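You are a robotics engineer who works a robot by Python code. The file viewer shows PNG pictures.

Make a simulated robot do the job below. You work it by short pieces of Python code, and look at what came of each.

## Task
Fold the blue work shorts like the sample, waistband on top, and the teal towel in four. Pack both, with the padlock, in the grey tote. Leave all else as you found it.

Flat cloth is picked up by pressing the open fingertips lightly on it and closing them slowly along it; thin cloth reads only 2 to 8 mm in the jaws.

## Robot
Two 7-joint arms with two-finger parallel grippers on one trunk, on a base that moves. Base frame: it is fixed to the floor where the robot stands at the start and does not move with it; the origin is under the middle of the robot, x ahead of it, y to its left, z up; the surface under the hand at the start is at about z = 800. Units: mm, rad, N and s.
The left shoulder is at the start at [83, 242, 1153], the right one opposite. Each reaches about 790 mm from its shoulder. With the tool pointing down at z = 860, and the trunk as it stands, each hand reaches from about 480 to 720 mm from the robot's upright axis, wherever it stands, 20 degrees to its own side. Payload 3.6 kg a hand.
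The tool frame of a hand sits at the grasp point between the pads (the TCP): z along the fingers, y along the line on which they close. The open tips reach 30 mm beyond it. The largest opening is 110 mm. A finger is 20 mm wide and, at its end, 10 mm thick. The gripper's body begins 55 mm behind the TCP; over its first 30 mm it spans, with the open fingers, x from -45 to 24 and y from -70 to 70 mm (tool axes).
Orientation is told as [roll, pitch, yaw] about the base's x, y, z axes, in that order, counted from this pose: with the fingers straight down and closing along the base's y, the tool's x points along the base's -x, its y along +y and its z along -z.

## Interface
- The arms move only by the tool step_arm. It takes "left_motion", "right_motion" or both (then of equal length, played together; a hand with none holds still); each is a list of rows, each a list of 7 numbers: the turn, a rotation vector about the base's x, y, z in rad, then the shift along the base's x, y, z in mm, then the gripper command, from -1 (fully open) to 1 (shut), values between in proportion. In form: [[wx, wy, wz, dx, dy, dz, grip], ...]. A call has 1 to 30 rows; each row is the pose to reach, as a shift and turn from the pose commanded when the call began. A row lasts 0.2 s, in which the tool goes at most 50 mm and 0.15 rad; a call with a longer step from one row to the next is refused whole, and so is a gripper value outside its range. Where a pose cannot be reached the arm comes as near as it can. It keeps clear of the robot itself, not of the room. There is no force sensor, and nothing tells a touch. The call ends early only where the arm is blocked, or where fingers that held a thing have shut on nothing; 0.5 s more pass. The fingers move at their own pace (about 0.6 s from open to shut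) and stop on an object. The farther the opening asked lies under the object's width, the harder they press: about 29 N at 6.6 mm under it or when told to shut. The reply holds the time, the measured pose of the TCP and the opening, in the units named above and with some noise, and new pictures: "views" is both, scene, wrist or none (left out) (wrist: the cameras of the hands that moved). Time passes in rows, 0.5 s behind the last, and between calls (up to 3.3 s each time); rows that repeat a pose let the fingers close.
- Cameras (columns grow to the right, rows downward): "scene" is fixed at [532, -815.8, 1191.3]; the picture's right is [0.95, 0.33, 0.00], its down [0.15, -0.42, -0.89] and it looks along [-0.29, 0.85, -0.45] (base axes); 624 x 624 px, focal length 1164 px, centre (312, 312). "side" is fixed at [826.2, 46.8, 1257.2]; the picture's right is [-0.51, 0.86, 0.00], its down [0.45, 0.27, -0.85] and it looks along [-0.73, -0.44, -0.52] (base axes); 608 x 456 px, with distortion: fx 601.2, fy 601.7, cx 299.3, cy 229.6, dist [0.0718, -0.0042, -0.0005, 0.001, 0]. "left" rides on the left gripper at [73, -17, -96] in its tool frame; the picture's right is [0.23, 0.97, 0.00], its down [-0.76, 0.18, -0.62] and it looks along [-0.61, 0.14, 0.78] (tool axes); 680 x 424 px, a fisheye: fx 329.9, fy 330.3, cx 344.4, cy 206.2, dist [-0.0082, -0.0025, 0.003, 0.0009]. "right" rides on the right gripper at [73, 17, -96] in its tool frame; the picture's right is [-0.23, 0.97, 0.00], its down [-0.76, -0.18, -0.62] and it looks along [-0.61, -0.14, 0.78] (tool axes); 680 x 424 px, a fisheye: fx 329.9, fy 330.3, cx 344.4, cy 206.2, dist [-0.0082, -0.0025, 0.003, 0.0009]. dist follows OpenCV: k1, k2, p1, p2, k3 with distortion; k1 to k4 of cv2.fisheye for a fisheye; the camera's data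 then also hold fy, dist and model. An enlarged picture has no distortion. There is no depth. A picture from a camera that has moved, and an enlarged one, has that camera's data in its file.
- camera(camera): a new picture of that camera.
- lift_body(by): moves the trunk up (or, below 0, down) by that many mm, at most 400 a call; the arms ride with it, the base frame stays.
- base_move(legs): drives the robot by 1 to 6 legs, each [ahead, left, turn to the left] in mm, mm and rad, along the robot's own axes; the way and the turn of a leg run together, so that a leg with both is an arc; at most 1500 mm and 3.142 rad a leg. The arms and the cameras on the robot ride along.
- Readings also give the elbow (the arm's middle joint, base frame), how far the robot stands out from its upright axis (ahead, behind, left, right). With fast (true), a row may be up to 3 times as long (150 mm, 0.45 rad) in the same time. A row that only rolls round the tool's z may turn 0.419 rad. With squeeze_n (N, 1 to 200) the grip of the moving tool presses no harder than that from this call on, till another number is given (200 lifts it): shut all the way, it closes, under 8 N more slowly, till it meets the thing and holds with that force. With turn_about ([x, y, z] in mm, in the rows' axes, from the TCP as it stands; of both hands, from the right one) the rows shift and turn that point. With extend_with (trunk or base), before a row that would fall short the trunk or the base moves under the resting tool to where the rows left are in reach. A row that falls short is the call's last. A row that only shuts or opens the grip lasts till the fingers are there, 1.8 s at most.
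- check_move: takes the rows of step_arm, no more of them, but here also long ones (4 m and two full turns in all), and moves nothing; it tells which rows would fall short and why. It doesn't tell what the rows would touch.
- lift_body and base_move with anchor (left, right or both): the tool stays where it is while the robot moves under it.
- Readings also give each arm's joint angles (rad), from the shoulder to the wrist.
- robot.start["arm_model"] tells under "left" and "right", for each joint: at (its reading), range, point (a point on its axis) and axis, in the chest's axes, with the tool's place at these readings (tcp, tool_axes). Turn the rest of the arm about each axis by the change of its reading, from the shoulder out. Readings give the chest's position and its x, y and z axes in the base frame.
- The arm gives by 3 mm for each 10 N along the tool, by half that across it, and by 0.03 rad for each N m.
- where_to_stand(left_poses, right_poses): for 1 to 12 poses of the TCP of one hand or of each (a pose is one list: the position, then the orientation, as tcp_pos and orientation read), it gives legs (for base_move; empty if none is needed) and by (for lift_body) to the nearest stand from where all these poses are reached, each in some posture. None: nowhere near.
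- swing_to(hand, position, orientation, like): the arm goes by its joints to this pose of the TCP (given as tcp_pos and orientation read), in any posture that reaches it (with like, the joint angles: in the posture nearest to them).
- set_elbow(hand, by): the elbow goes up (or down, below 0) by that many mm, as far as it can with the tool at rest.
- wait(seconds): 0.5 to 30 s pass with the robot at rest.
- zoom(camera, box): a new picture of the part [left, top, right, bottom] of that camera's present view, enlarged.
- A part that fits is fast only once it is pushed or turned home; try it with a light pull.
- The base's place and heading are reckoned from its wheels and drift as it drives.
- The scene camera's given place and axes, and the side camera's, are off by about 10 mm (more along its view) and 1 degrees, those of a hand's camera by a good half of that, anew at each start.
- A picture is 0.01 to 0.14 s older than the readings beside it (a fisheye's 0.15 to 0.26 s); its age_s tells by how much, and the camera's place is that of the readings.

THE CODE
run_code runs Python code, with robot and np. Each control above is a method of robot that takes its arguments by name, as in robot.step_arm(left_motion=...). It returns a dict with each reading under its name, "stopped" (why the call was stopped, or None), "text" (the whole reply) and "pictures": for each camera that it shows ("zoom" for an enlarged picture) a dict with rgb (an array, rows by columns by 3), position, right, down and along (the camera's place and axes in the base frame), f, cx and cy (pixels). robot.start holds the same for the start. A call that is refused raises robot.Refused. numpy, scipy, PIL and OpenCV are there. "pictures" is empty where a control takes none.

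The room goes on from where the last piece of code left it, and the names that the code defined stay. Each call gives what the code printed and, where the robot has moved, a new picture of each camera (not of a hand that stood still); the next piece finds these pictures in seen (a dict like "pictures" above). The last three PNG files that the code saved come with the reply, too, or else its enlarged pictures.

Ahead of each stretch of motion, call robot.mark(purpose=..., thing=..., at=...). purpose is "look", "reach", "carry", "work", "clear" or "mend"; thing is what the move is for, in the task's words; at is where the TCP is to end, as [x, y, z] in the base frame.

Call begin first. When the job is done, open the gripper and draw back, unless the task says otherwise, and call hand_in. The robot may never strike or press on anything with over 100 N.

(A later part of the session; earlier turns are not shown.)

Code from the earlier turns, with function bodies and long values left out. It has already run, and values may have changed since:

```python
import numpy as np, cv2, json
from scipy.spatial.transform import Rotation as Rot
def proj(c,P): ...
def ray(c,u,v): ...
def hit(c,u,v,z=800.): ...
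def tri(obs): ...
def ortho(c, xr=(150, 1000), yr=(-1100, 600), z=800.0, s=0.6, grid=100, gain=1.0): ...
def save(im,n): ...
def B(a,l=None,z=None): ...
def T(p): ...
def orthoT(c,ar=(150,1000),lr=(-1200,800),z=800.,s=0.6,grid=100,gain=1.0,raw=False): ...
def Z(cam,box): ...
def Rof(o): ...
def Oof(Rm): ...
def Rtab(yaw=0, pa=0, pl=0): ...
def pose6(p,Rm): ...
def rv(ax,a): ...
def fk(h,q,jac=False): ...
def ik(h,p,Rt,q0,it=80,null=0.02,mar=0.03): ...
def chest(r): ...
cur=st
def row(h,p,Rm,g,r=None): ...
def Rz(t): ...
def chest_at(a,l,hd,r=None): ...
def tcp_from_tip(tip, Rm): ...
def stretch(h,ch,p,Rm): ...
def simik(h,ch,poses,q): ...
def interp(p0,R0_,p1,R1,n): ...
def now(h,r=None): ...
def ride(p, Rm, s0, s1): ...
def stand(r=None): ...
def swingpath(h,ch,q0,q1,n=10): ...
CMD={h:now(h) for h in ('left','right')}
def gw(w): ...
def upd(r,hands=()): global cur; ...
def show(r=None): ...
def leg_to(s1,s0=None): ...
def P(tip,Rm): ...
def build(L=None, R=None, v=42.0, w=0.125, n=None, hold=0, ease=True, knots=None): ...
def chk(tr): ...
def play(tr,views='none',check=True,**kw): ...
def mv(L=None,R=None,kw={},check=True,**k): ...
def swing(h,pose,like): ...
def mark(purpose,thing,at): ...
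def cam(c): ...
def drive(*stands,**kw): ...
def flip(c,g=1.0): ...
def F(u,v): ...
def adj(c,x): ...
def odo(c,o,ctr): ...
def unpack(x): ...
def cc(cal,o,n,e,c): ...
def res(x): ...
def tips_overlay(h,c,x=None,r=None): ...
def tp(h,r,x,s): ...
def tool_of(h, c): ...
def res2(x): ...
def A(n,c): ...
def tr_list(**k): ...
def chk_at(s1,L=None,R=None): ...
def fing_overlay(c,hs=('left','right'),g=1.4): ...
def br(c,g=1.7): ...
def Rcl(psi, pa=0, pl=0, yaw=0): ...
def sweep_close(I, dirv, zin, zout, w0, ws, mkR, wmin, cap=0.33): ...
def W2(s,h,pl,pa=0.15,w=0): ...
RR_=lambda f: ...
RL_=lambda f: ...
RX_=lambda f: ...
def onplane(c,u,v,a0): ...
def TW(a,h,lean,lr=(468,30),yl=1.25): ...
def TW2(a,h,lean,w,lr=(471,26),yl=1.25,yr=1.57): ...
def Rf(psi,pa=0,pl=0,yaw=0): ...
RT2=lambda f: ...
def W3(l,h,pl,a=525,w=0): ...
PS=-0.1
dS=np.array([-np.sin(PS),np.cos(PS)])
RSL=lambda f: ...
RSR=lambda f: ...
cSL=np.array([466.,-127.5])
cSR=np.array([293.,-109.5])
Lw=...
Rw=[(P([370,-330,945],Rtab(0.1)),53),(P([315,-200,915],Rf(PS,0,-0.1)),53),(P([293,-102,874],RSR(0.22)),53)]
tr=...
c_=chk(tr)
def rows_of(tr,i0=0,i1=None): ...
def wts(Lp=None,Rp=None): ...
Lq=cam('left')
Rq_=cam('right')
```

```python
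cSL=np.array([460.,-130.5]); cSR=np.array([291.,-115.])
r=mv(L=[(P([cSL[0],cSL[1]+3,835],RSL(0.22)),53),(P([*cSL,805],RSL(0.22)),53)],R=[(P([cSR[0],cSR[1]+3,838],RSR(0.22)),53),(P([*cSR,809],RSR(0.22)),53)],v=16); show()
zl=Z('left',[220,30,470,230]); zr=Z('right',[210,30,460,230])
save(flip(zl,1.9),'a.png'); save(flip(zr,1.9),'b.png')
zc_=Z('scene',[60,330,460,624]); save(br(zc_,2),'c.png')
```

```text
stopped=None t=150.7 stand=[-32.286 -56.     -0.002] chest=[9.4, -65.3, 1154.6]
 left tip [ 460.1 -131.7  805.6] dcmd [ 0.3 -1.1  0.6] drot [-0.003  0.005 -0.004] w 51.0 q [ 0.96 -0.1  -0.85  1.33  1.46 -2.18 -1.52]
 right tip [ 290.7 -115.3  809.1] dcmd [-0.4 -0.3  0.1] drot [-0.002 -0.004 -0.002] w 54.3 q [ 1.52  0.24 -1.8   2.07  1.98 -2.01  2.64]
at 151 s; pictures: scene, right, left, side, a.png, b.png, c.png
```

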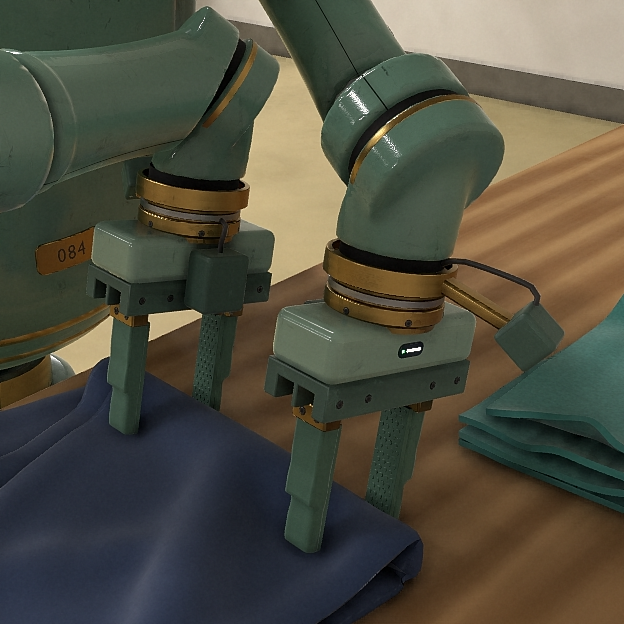

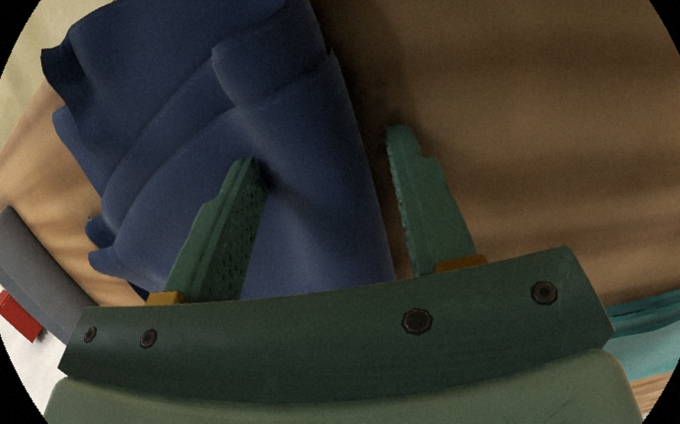

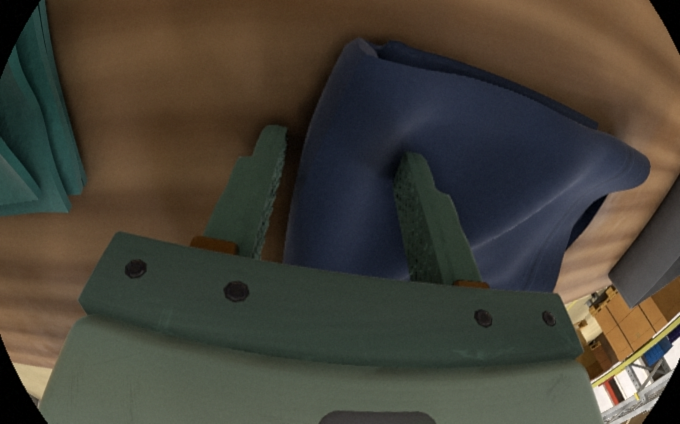

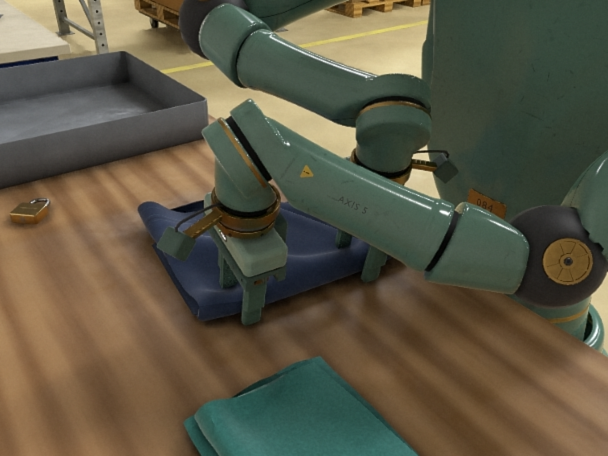

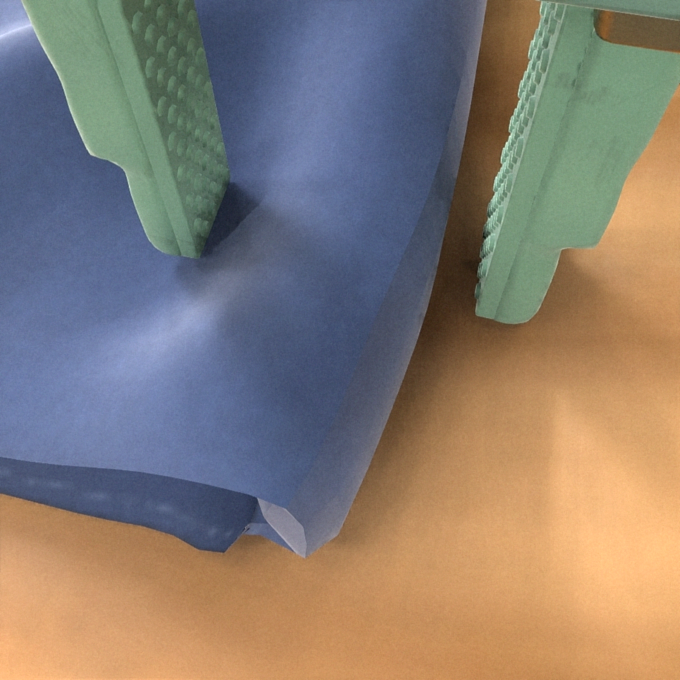

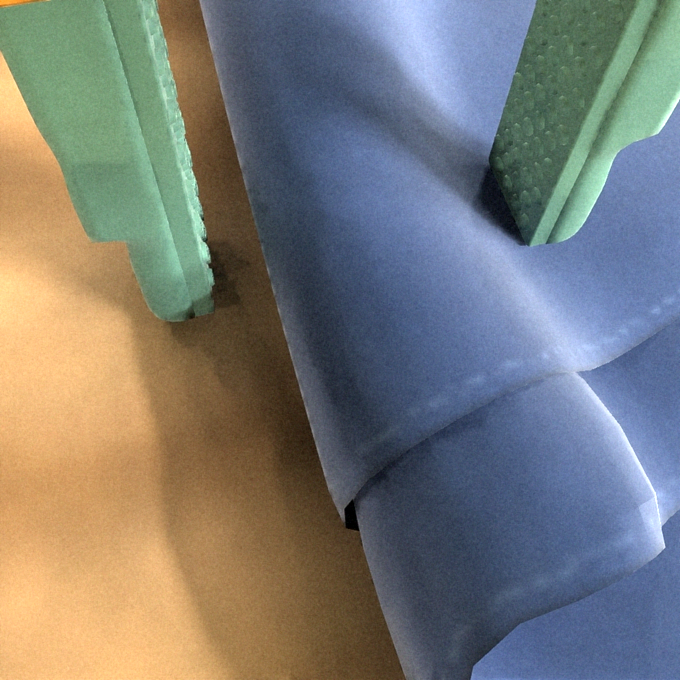

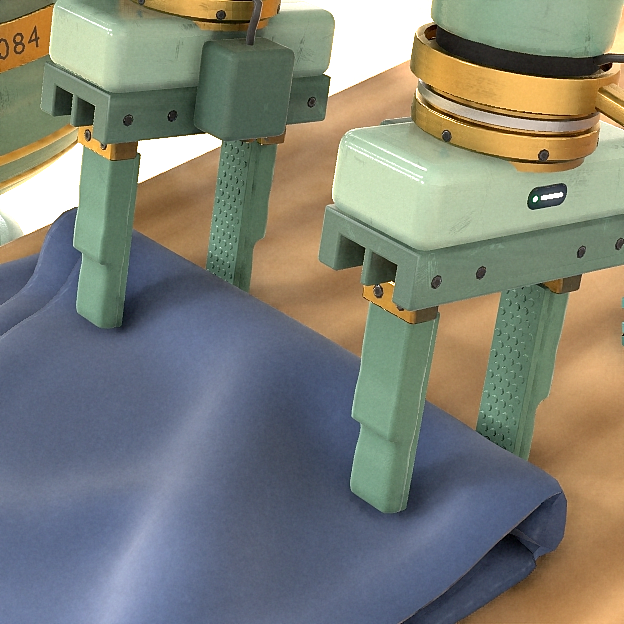

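```python
wsS=[46,39,32,25,18,10,0,0]
tL=sweep_close(cSL-dS*25,dS,809,797,53,wsS,RSL,13,cap=0.35)
tR=sweep_close(cSR-dS*26,dS,812,800,53,wsS,RSR,13,cap=0.35)
r=play(tr_list(left=tL,right=tR)); show()
zl=Z('left',[220,30,470,230]); zr=Z('right',[210,30,460,230])
save(flip(zl,1.9),'a.png'); save(flip(zr,1.9),'b.png')
zc_=Z('scene',[60,330,460,624]); save(br(zc_,2),'c.png')
```

```text
stopped=None t=153.2 stand=[-32.286 -56.     -0.002] chest=[8.7, -64.6, 1154.8]
 left tip [ 458.1 -150.1  804.1] dcmd [ 0.  -0.6  3.1] drot [-0.008  0.003  0.001] w 10.5 q [ 0.92 -0.1  -0.81  1.34  1.42 -2.04 -1.63]
 right tip [ 289.3 -133.8  807. ] dcmd [0.4 1.1 3.1] drot [-0.002  0.004  0.001] w 12.6 q [ 1.57  0.2  -1.88  2.02  2.09 -2.05  2.66]
at 153 s; pictures: scene, right, left, side, a.png, b.png, c.png
```

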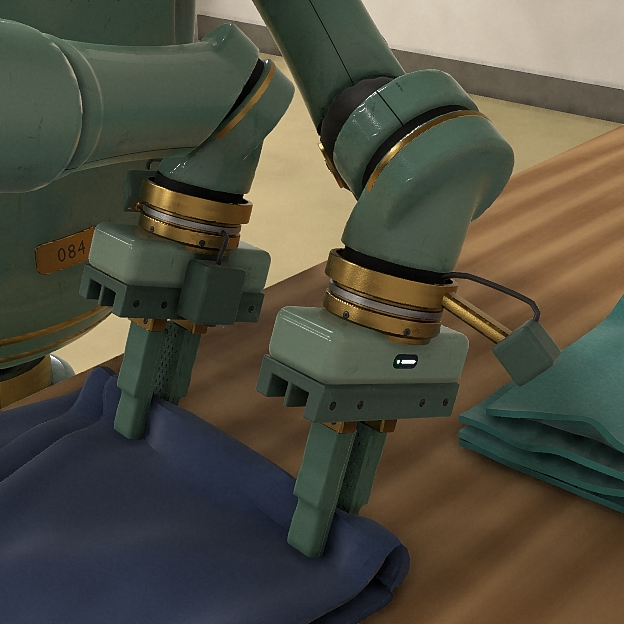

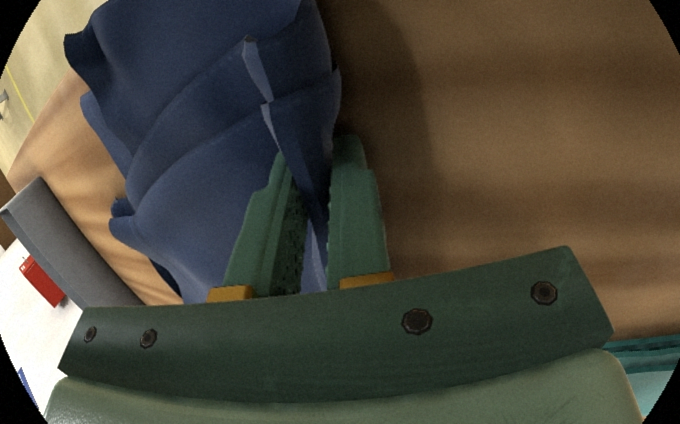

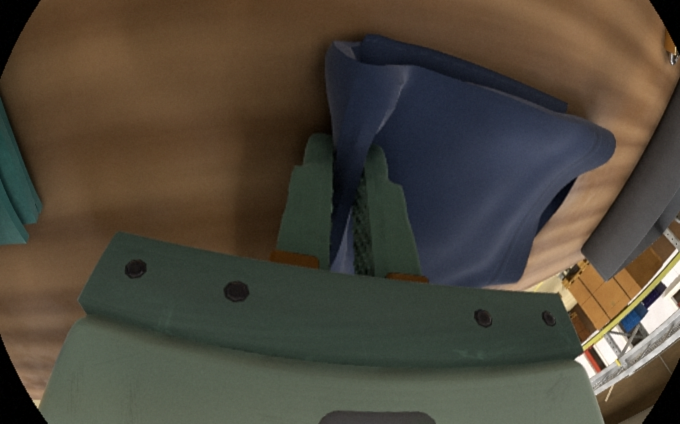

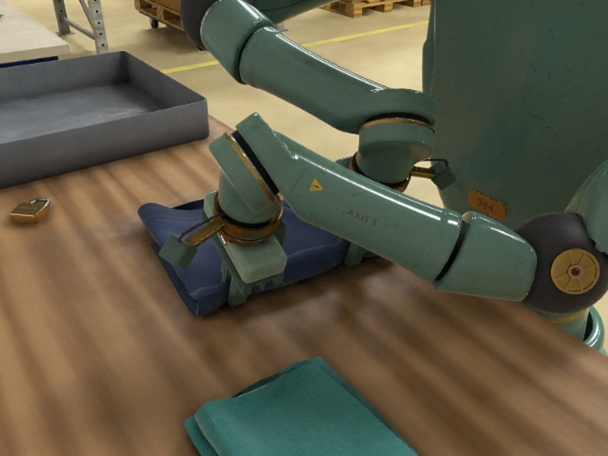

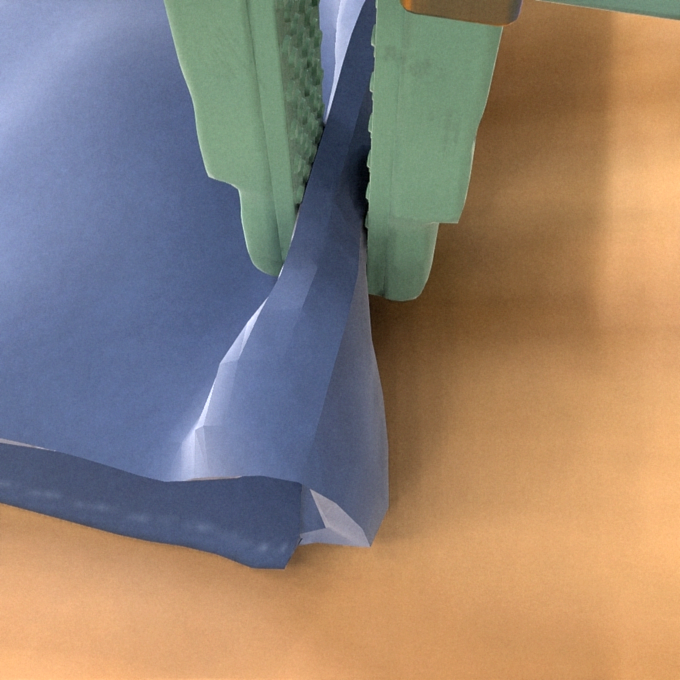

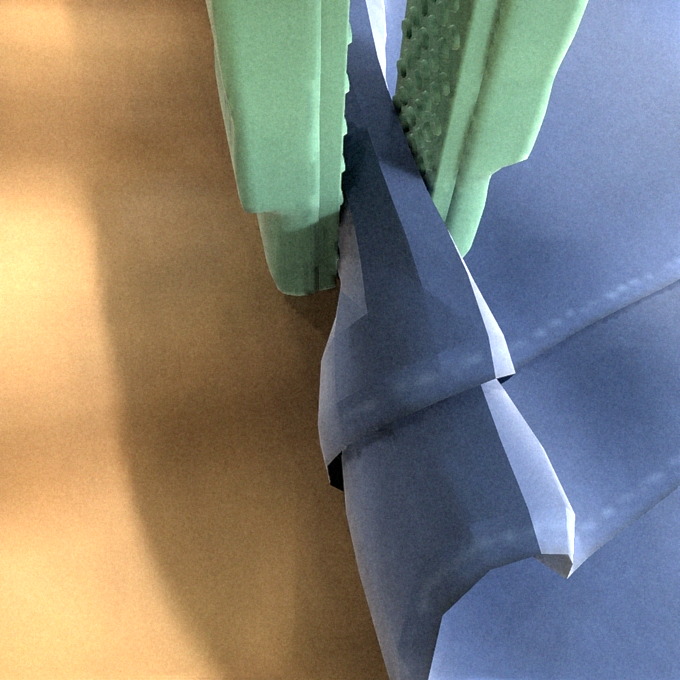

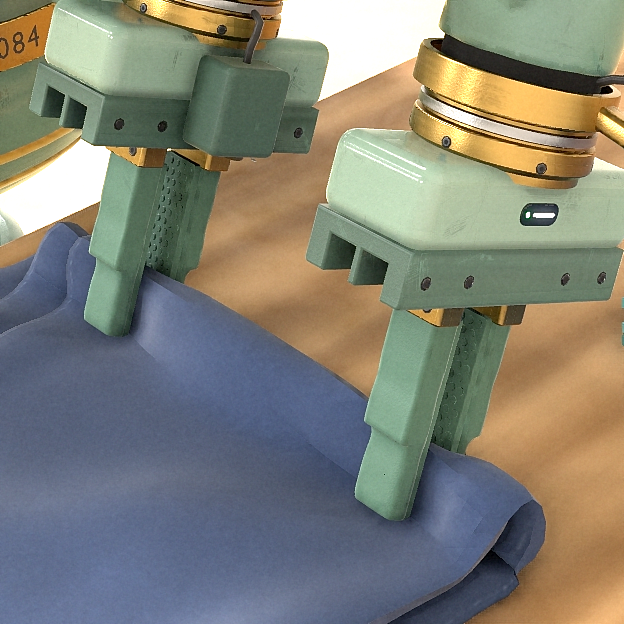

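```python
def PAIR(a,l,h,psi,f,w=0,sep=169.6):
    u=np.array([np.cos(psi),np.sin(psi)])*sep/2
    return (P([a+u[0],l+u[1],799.5+h],Rf(psi,0,-f,-np.pi)),w),(P([a-u[0],l-u[1],802.5+h],Rf(psi,0,-f,0)),w)
def mvp(pts,**k): return mv(L=[p[0] for p in pts],R=[p[1] for p in pts],**k)
pts=[PAIR(374,-160,60,-0.096,0.35),PAIR(382,-200,150,-0.05,0.3),PAIR(420,-235,265,0.15,0.25)]
pts2=[PAIR(480,-200,325,0.8,0.3),PAIR(560,-103,340,np.pi/2,0.45)]
print(chk(build(L=[p[0] for p in pts+pts2],R=[p[1] for p in pts+pts2])))
mark('carry','blue work shorts',PAIR(520,-797,22,np.pi/2,0.7)[1][0][0])
r=mvp(pts,v=25); show()
```

```text
every row is in reach
stopped=None t=156.4 stand=[-32.286 -56.     -0.002] chest=[8.9, -65.6, 1155.6]
 left tip [ 504.  -224.2 1064.9] dcmd [ 0.1 -1.9  0.4] drot [ 0.001 -0.004 -0.004] w 9.6 q [ 1.76 -0.38 -0.94  0.74  1.96 -2.19 -1.17]
 right tip [ 335.6 -248.5 1067.2] dcmd [-0.5 -0.8 -0.3] drot [-0.001  0.002  0.001] w 11.7 q [ 2.23  0.71 -1.61  2.22  2.8  -2.29  2.17]
at 156 s; pictures: scene, right, left, side
```

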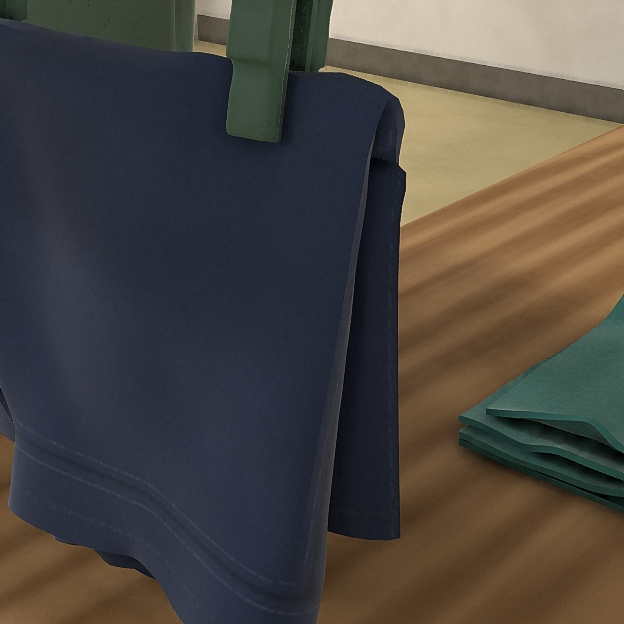

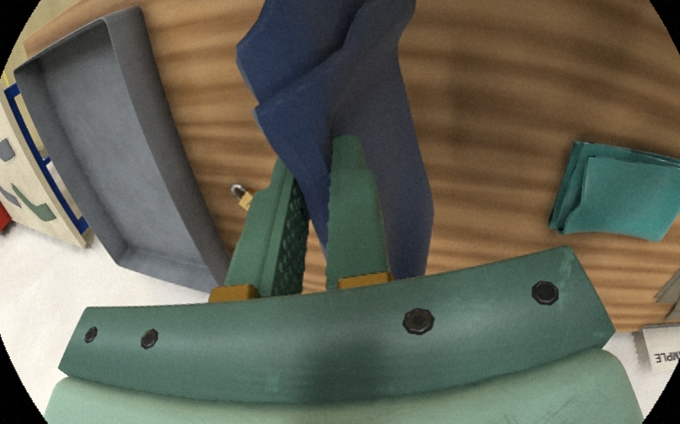

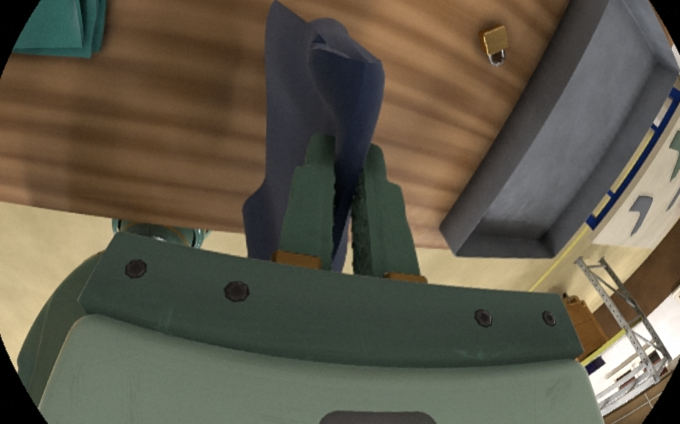

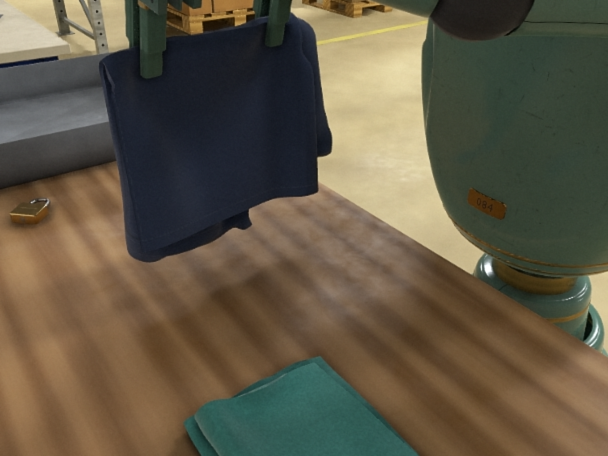

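```python
s1=(-20,-750,0.0)
lay=[PAIR(750,-797,300,np.pi/2,0.7),PAIR(740,-797,230,np.pi/2,0.7),PAIR(640,-797,130,np.pi/2,0.7),PAIR(530,-797,22,np.pi/2,0.7)]
r=mvp(pts2,v=30,w=0.1); show()
c_=chk_at(s1,L=[p[0][0] for p in lay],R=[p[1][0] for p in lay]); print(c_)
if r and not r['stopped']:
    r=drive(s1); show()
```

```text
stopped=None t=162.1 stand=[-32.286 -56.     -0.002] chest=[9.4, -65.3, 1155.2]
 left tip [ 560.4  -20.7 1139.1] dcmd [ 0.4 -2.4 -0.4] drot [-0.003  0.001 -0.002] w 9.0 q [ 1.97  0.22 -1.27  1.41  2.09 -2.21  0.35]
 right tip [ 560.  -186.3 1141.4] dcmd [ 0.1  1.6 -1. ] drot [-0.002  0.005  0.001] w 8.1 q [ 1.88  0.44 -1.13  1.57  2.15 -2.36  0.33]
every row is in reach
stopped=None t=166.2 stand=[ -24.009 -743.383    0.003] chest=[-253.0, -702.0, 1155.3]
 left tip [ 569.1 -709.1 1139.2] dcmd [0. 0. 0.] drot [0. 0. 0.] w 9.0 q [ 1.97  0.22 -1.28  1.41  2.09 -2.21  0.35]
 right tip [ 568.9 -874.5 1141.1] dcmd [0. 0. 0.] drot [0. 0. 0.] w 8.1 q [ 1.88  0.44 -1.13  1.57  2.15 -2.36  0.33]
at 166 s; pictures: scene, right, left, side
```

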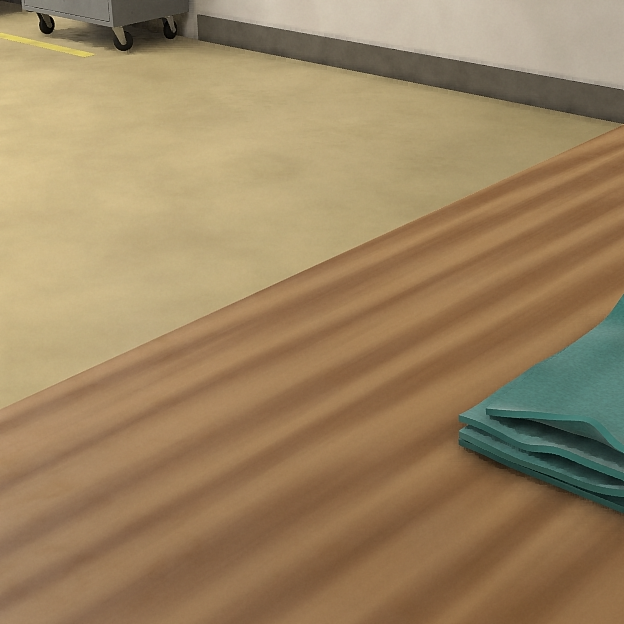

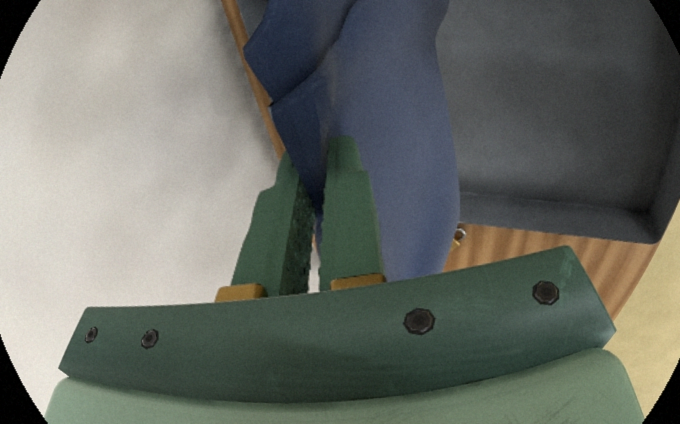

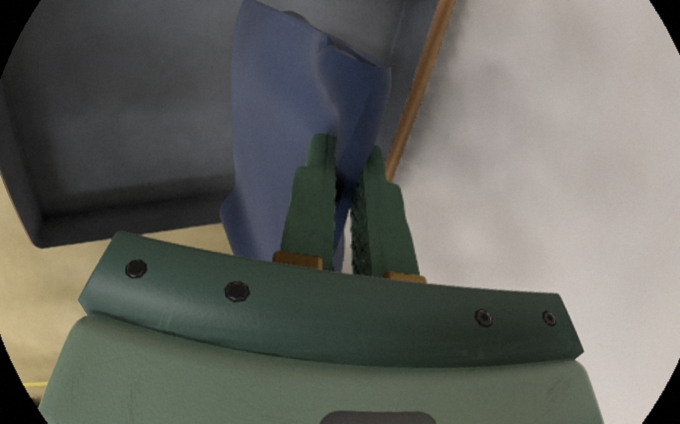

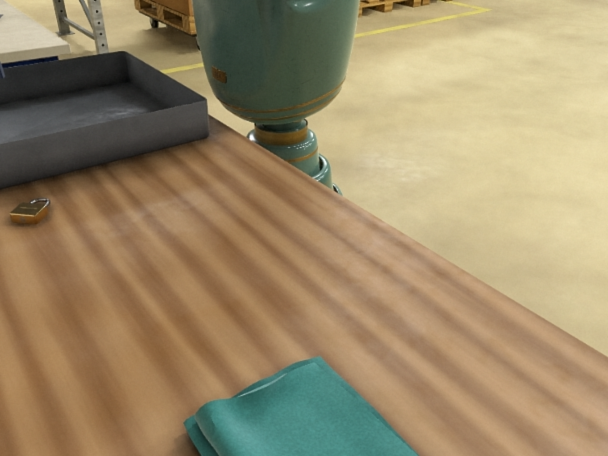

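```python
Ll=A('left',seen['left']); Rr=A('right',seen['right'])
zl=Z('left',[190,0,450,260]); zr=Z('right',[210,0,490,280])
save(flip(zl,1.8),'a.png'); save(flip(zr,1.8),'b.png')
print('right cam: left rim',[T(hit(Rr,u,v,877)).round() for u,v in [(470,224),(560,233),(658,243)]],'floor',[T(hit(Rr,u,v,805)).round() for u,v in [(470,192),(648,210)]])
print('left cam: right rim',[T(hit(Ll,u,v,874)).round() for u,v in [(37,247),(110,238),(220,224)]],'floor',[T(hit(Ll,u,v,802)).round() for u,v in [(44,215),(215,198)]],'far rim',[T(hit(Ll,u,v,874)).round() for u,v in [(441,0),(388,170)]])
zs_=Z('side',[0,0,160,130]); save(br(zs_,1.6),'c.png')
```

```text
right cam: left rim [array([ 546., -598.,  877.]), array([ 409., -603.,  877.]), array([ 243., -609.,  877.])] floor [array([ 558., -601.,  805.]), array([ 243., -610.,  805.])]
left cam: right rim [array([ 241., -995.,  874.]), array([ 373., -997.,  874.]), array([  551., -1000.,   874.])] floor [array([ 237., -994.,  802.]), array([  554., -1007.,   802.])] far rim [array([ 828., -627.,  874.]), array([ 838., -925.,  874.])]
at 167 s; pictures: a.png, b.png, c.png
```

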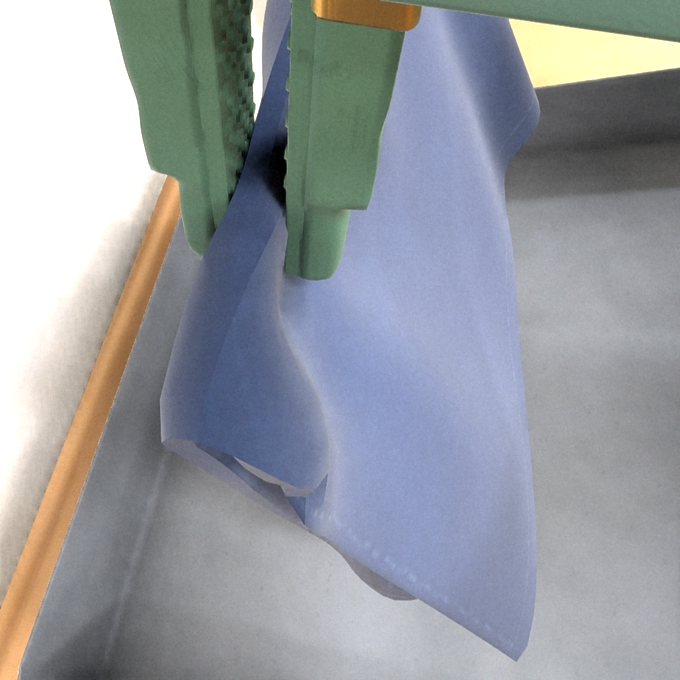

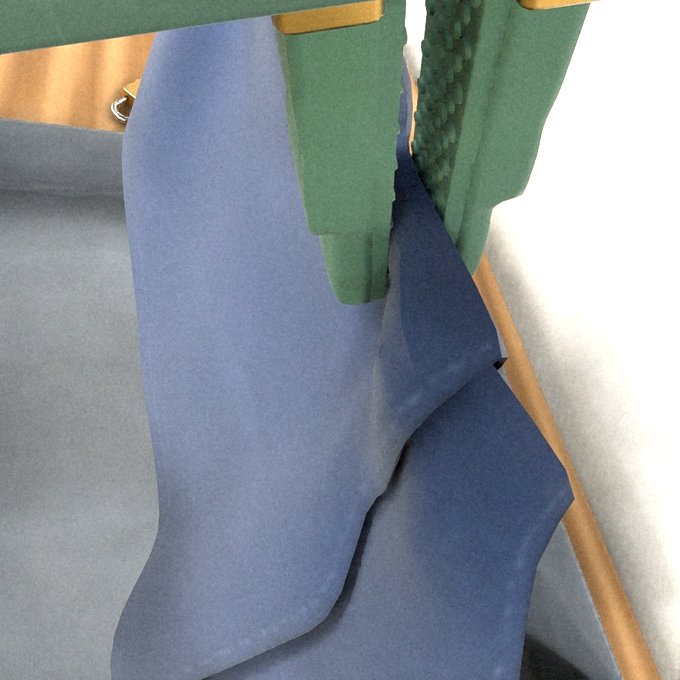

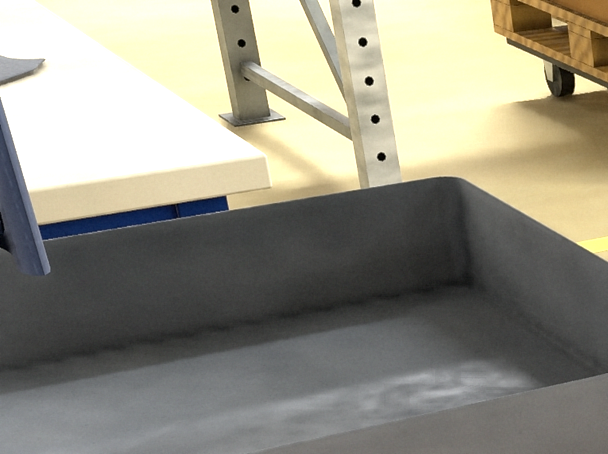

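```python
p,e=tri([(A('side',zs_),48,272),(A('left',zl),*F(517,660))]); print('hem corner',T(p).round(),e)
H=np.pi/2; LC=-783
SEP=float(np.linalg.norm((CMD['left'][0]-CMD['right'][0])[:2])); print(SEP)
pts=[PAIR(690,LC,325,H,0.6,sep=167),PAIR(758,LC,272,H,0.7,sep=167)]
r=mvp(pts,v=25); show()
if r and not r['stopped']:
    pts=[PAIR(745,LC,228,H,0.7,sep=167),PAIR(695,LC,178,H,0.7,sep=167),PAIR(640,LC,135,H,0.7,sep=167)]
    r=mvp(pts,v=20); show()
    zl=Z('left',[120,0,450,260]); zr=Z('right',[210,0,540,280])
    save(flip(zl,1.8),'a.png'); save(flip(zr,1.8),'b.png')
```

```text
hem corner [ 553. -662.  944.] [1.06303343893108, 1.063033438931095]
165.39359116967017
stopped=None t=169.6 stand=[ -24.035 -743.068    0.003] chest=[-252.3, -700.6, 1155.2]
 left tip [ 757.6 -699.4 1071.6] dcmd [-0.3  0.1  0.2] drot [-0.002  0.004 -0.001] w 8.4 q [ 1.81 -0.09 -1.22  0.54  1.32 -1.46 -0.51]
 right tip [ 756.5 -862.7 1074.3] dcmd [-1.3  3.6 -0. ] drot [0.002 0.007 0.009] w 7.5 q [ 1.71  0.12 -1.02  0.81  1.25 -1.6  -0.52]
stopped=None t=172.4 stand=[ -24.035 -743.068    0.003] chest=[-252.7, -700.6, 1155.5]
 left tip [ 639.1 -700.1  934.3] dcmd [-0.9 -0.4 -0.2] drot [-0.003 -0.002 -0.004] w 8.4 q [ 1.49  0.28 -1.38  1.5   1.18 -1.68  0.14]
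 right tip [ 639.2 -863.2  937.8] dcmd [-0.8  3.1  0.4] drot [0.004 0.002 0.004] w 7.5 q [ 1.31  0.44 -1.11  1.63  1.13 -1.76 -0.04]
at 172 s; pictures: scene, right, left, side, a.png, b.png
```

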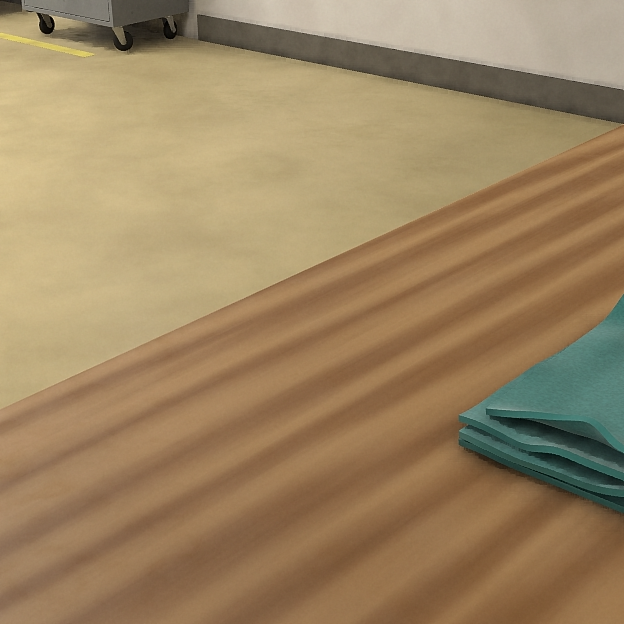

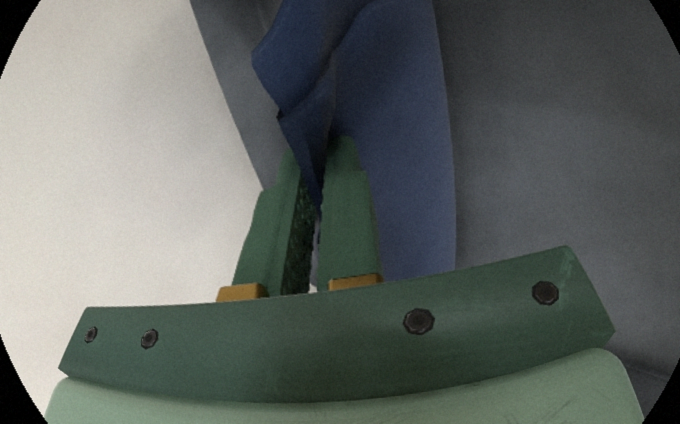

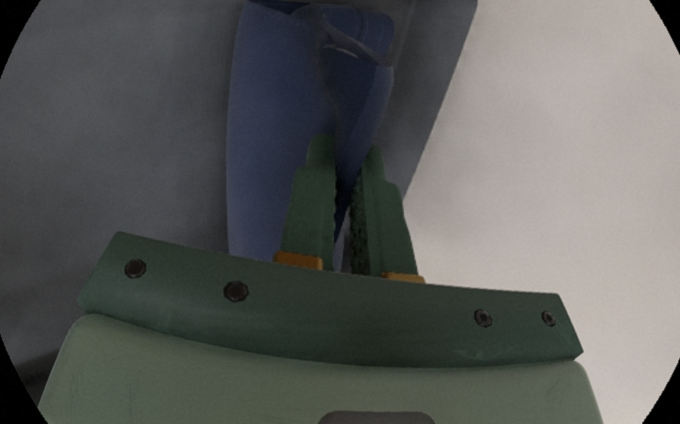

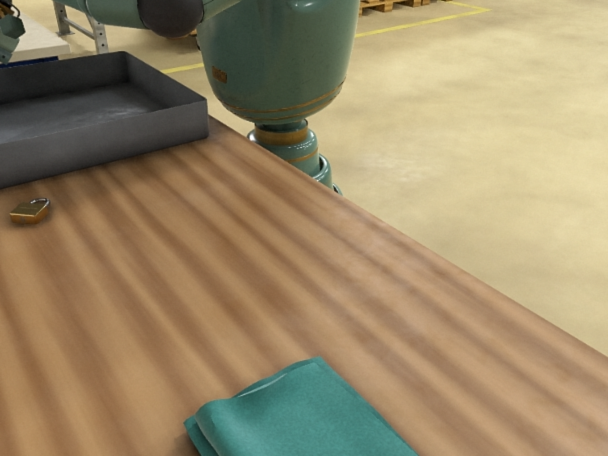

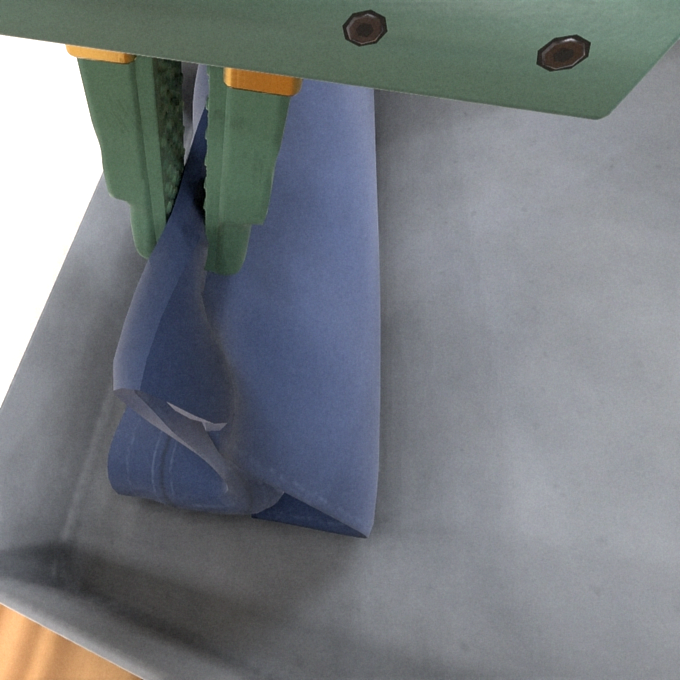

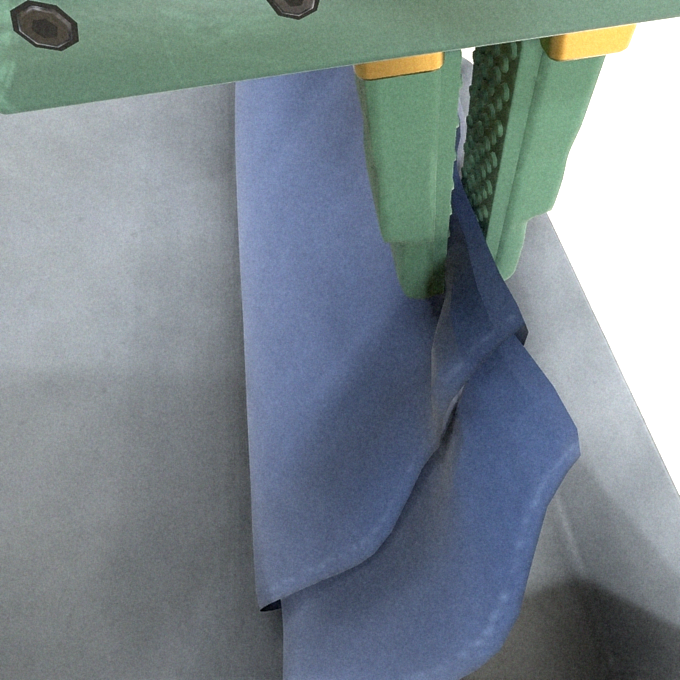

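```python
pts=[PAIR(580,LC,92,H,0.72,sep=167),PAIR(530,LC,48,H,0.76,sep=167),PAIR(498,LC,24,H,0.8,sep=167)]
r=mvp(pts,v=20); show()
zl=Z('left',[200,0,520,260]); zr=Z('right',[160,0,480,280])
save(flip(zl,1.8),'a.png'); save(flip(zr,1.8),'b.png')
```

```text
stopped=None t=175.1 stand=[ -24.035 -743.068    0.003] chest=[-252.6, -700.6, 1154.9]
 left tip [ 497.3 -699.6  824.2] dcmd [-0.7  0.1  0.7] drot [-0.005  0.    -0.004] w 8.4 q [ 1.21  0.39 -1.6   1.97  0.84 -1.9   0.64]
 right tip [ 497.5 -863.3  827. ] dcmd [-0.4  2.9  0.6] drot [0.002 0.004 0.009] w 7.5 q [ 0.95  0.61 -1.29  2.11  0.7  -1.82  0.32]
at 175 s; pictures: scene, right, left, side, a.png, b.png
```

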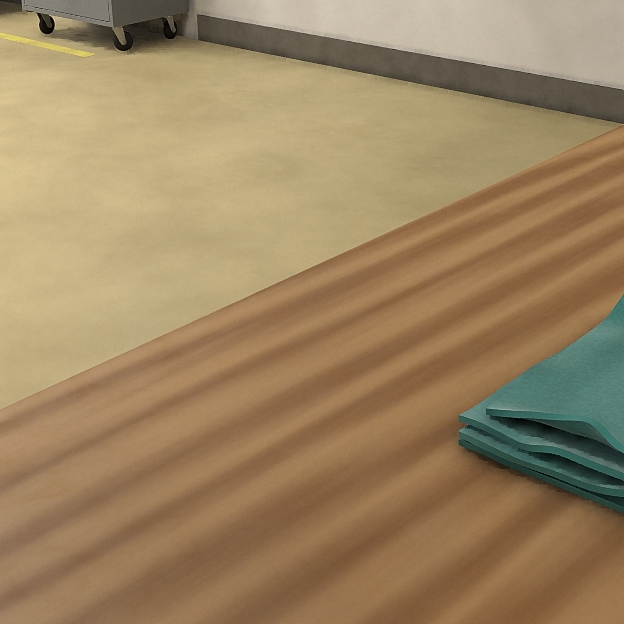

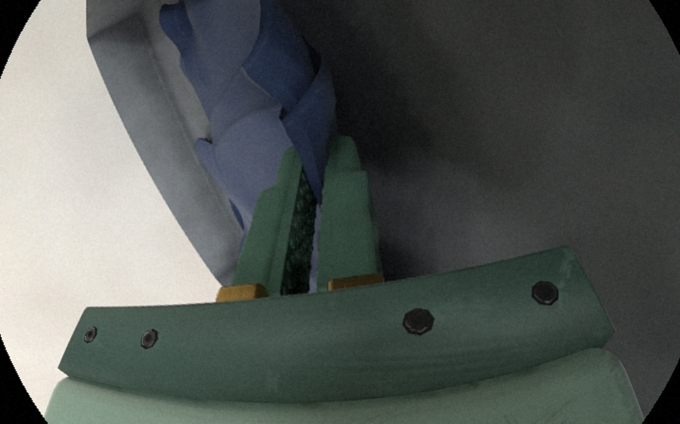

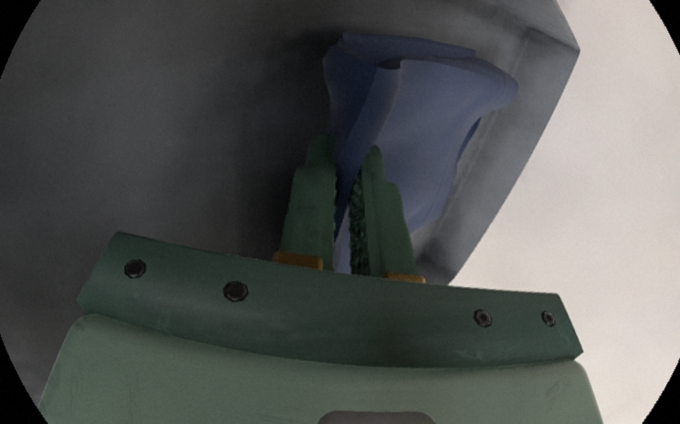

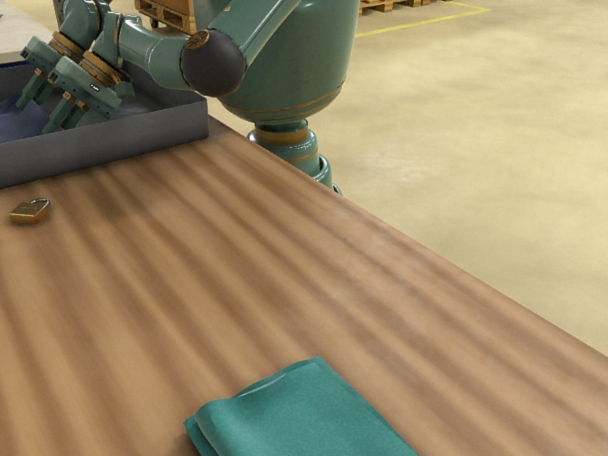

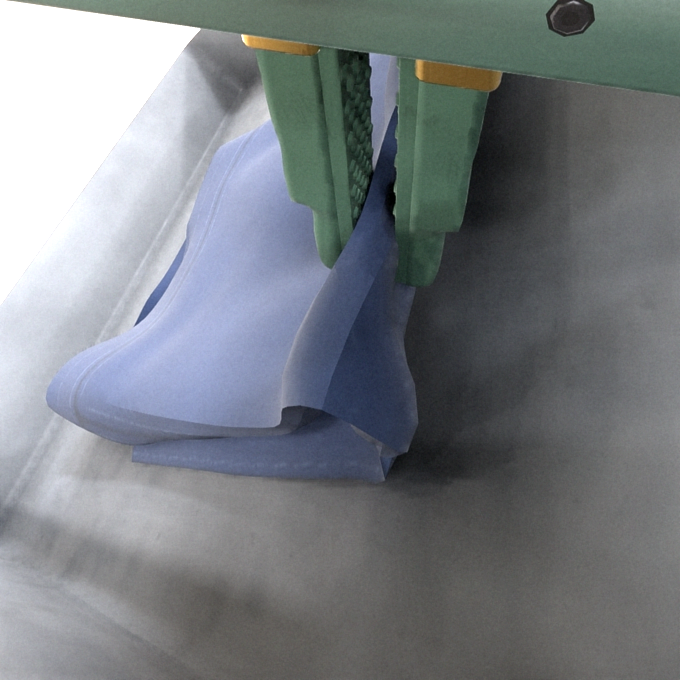

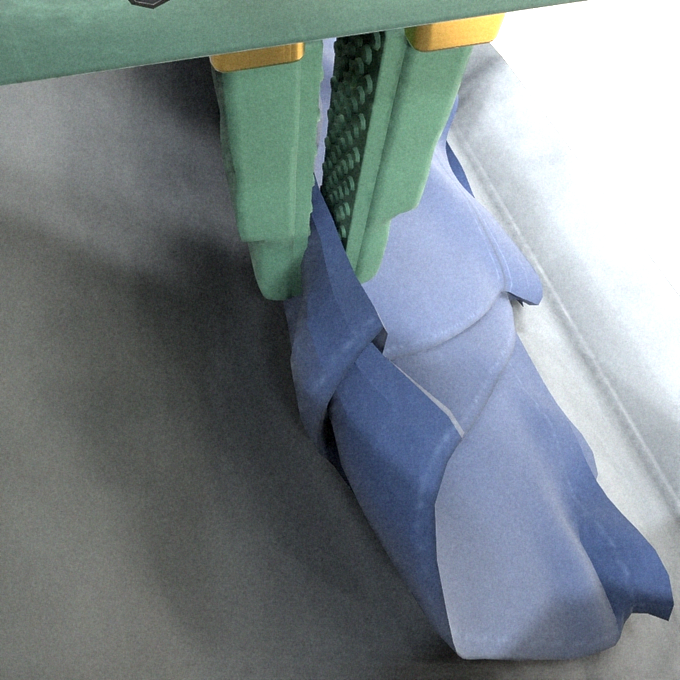

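```python
pts=[PAIR(502,LC,30,H,0.8,w=30,sep=167),PAIR(470,LC,46,H,0.8,w=34,sep=170),PAIR(448,LC,95,H,0.65,w=40,sep=190),PAIR(470,LC,200,H,0.3,w=50,sep=260)]
mark('clear','blue work shorts',pts[-1][1][0][0])
r=mvp(pts,knots=[2,2,2.4,4],n=12); show()
Lq=cam('left'); Rq_=cam('right')
zl=Z('left',[330,0,680,300]); zr=Z('right',[0,0,330,300])
save(orthoT([A('left',zl),A('left',Lq)],ar=(200,900),lr=(-1050,-500),z=815,s=1.4,gain=1.5,grid=50),'a.png')
save(orthoT([A('right',zr),A('right',Rq_)],ar=(200,900),lr=(-1050,-500),z=815,s=1.4,gain=1.5,grid=50),'b.png')
```

```text
stopped=None t=178.0 stand=[ -24.035 -743.068    0.003] chest=[-253.1, -700.5, 1155.4]
 left tip [ 469.3 -651.9  999.7] dcmd [-0.7  1.2  0.2] drot [-0.004  0.    -0.003] w 49.2 q [ 1.62  0.49 -1.23  1.99  2.12 -2.31  0.67]
 right tip [ 468.9 -912.1 1003.9] dcmd [-1.1  0.9  1.4] drot [ 0.     0.002 -0.001] w 48.6 q [ 1.49  0.68 -1.04  2.08  2.19 -2.43  0.59]
at 178 s; pictures: scene, right, left, side, a.png, b.png
```

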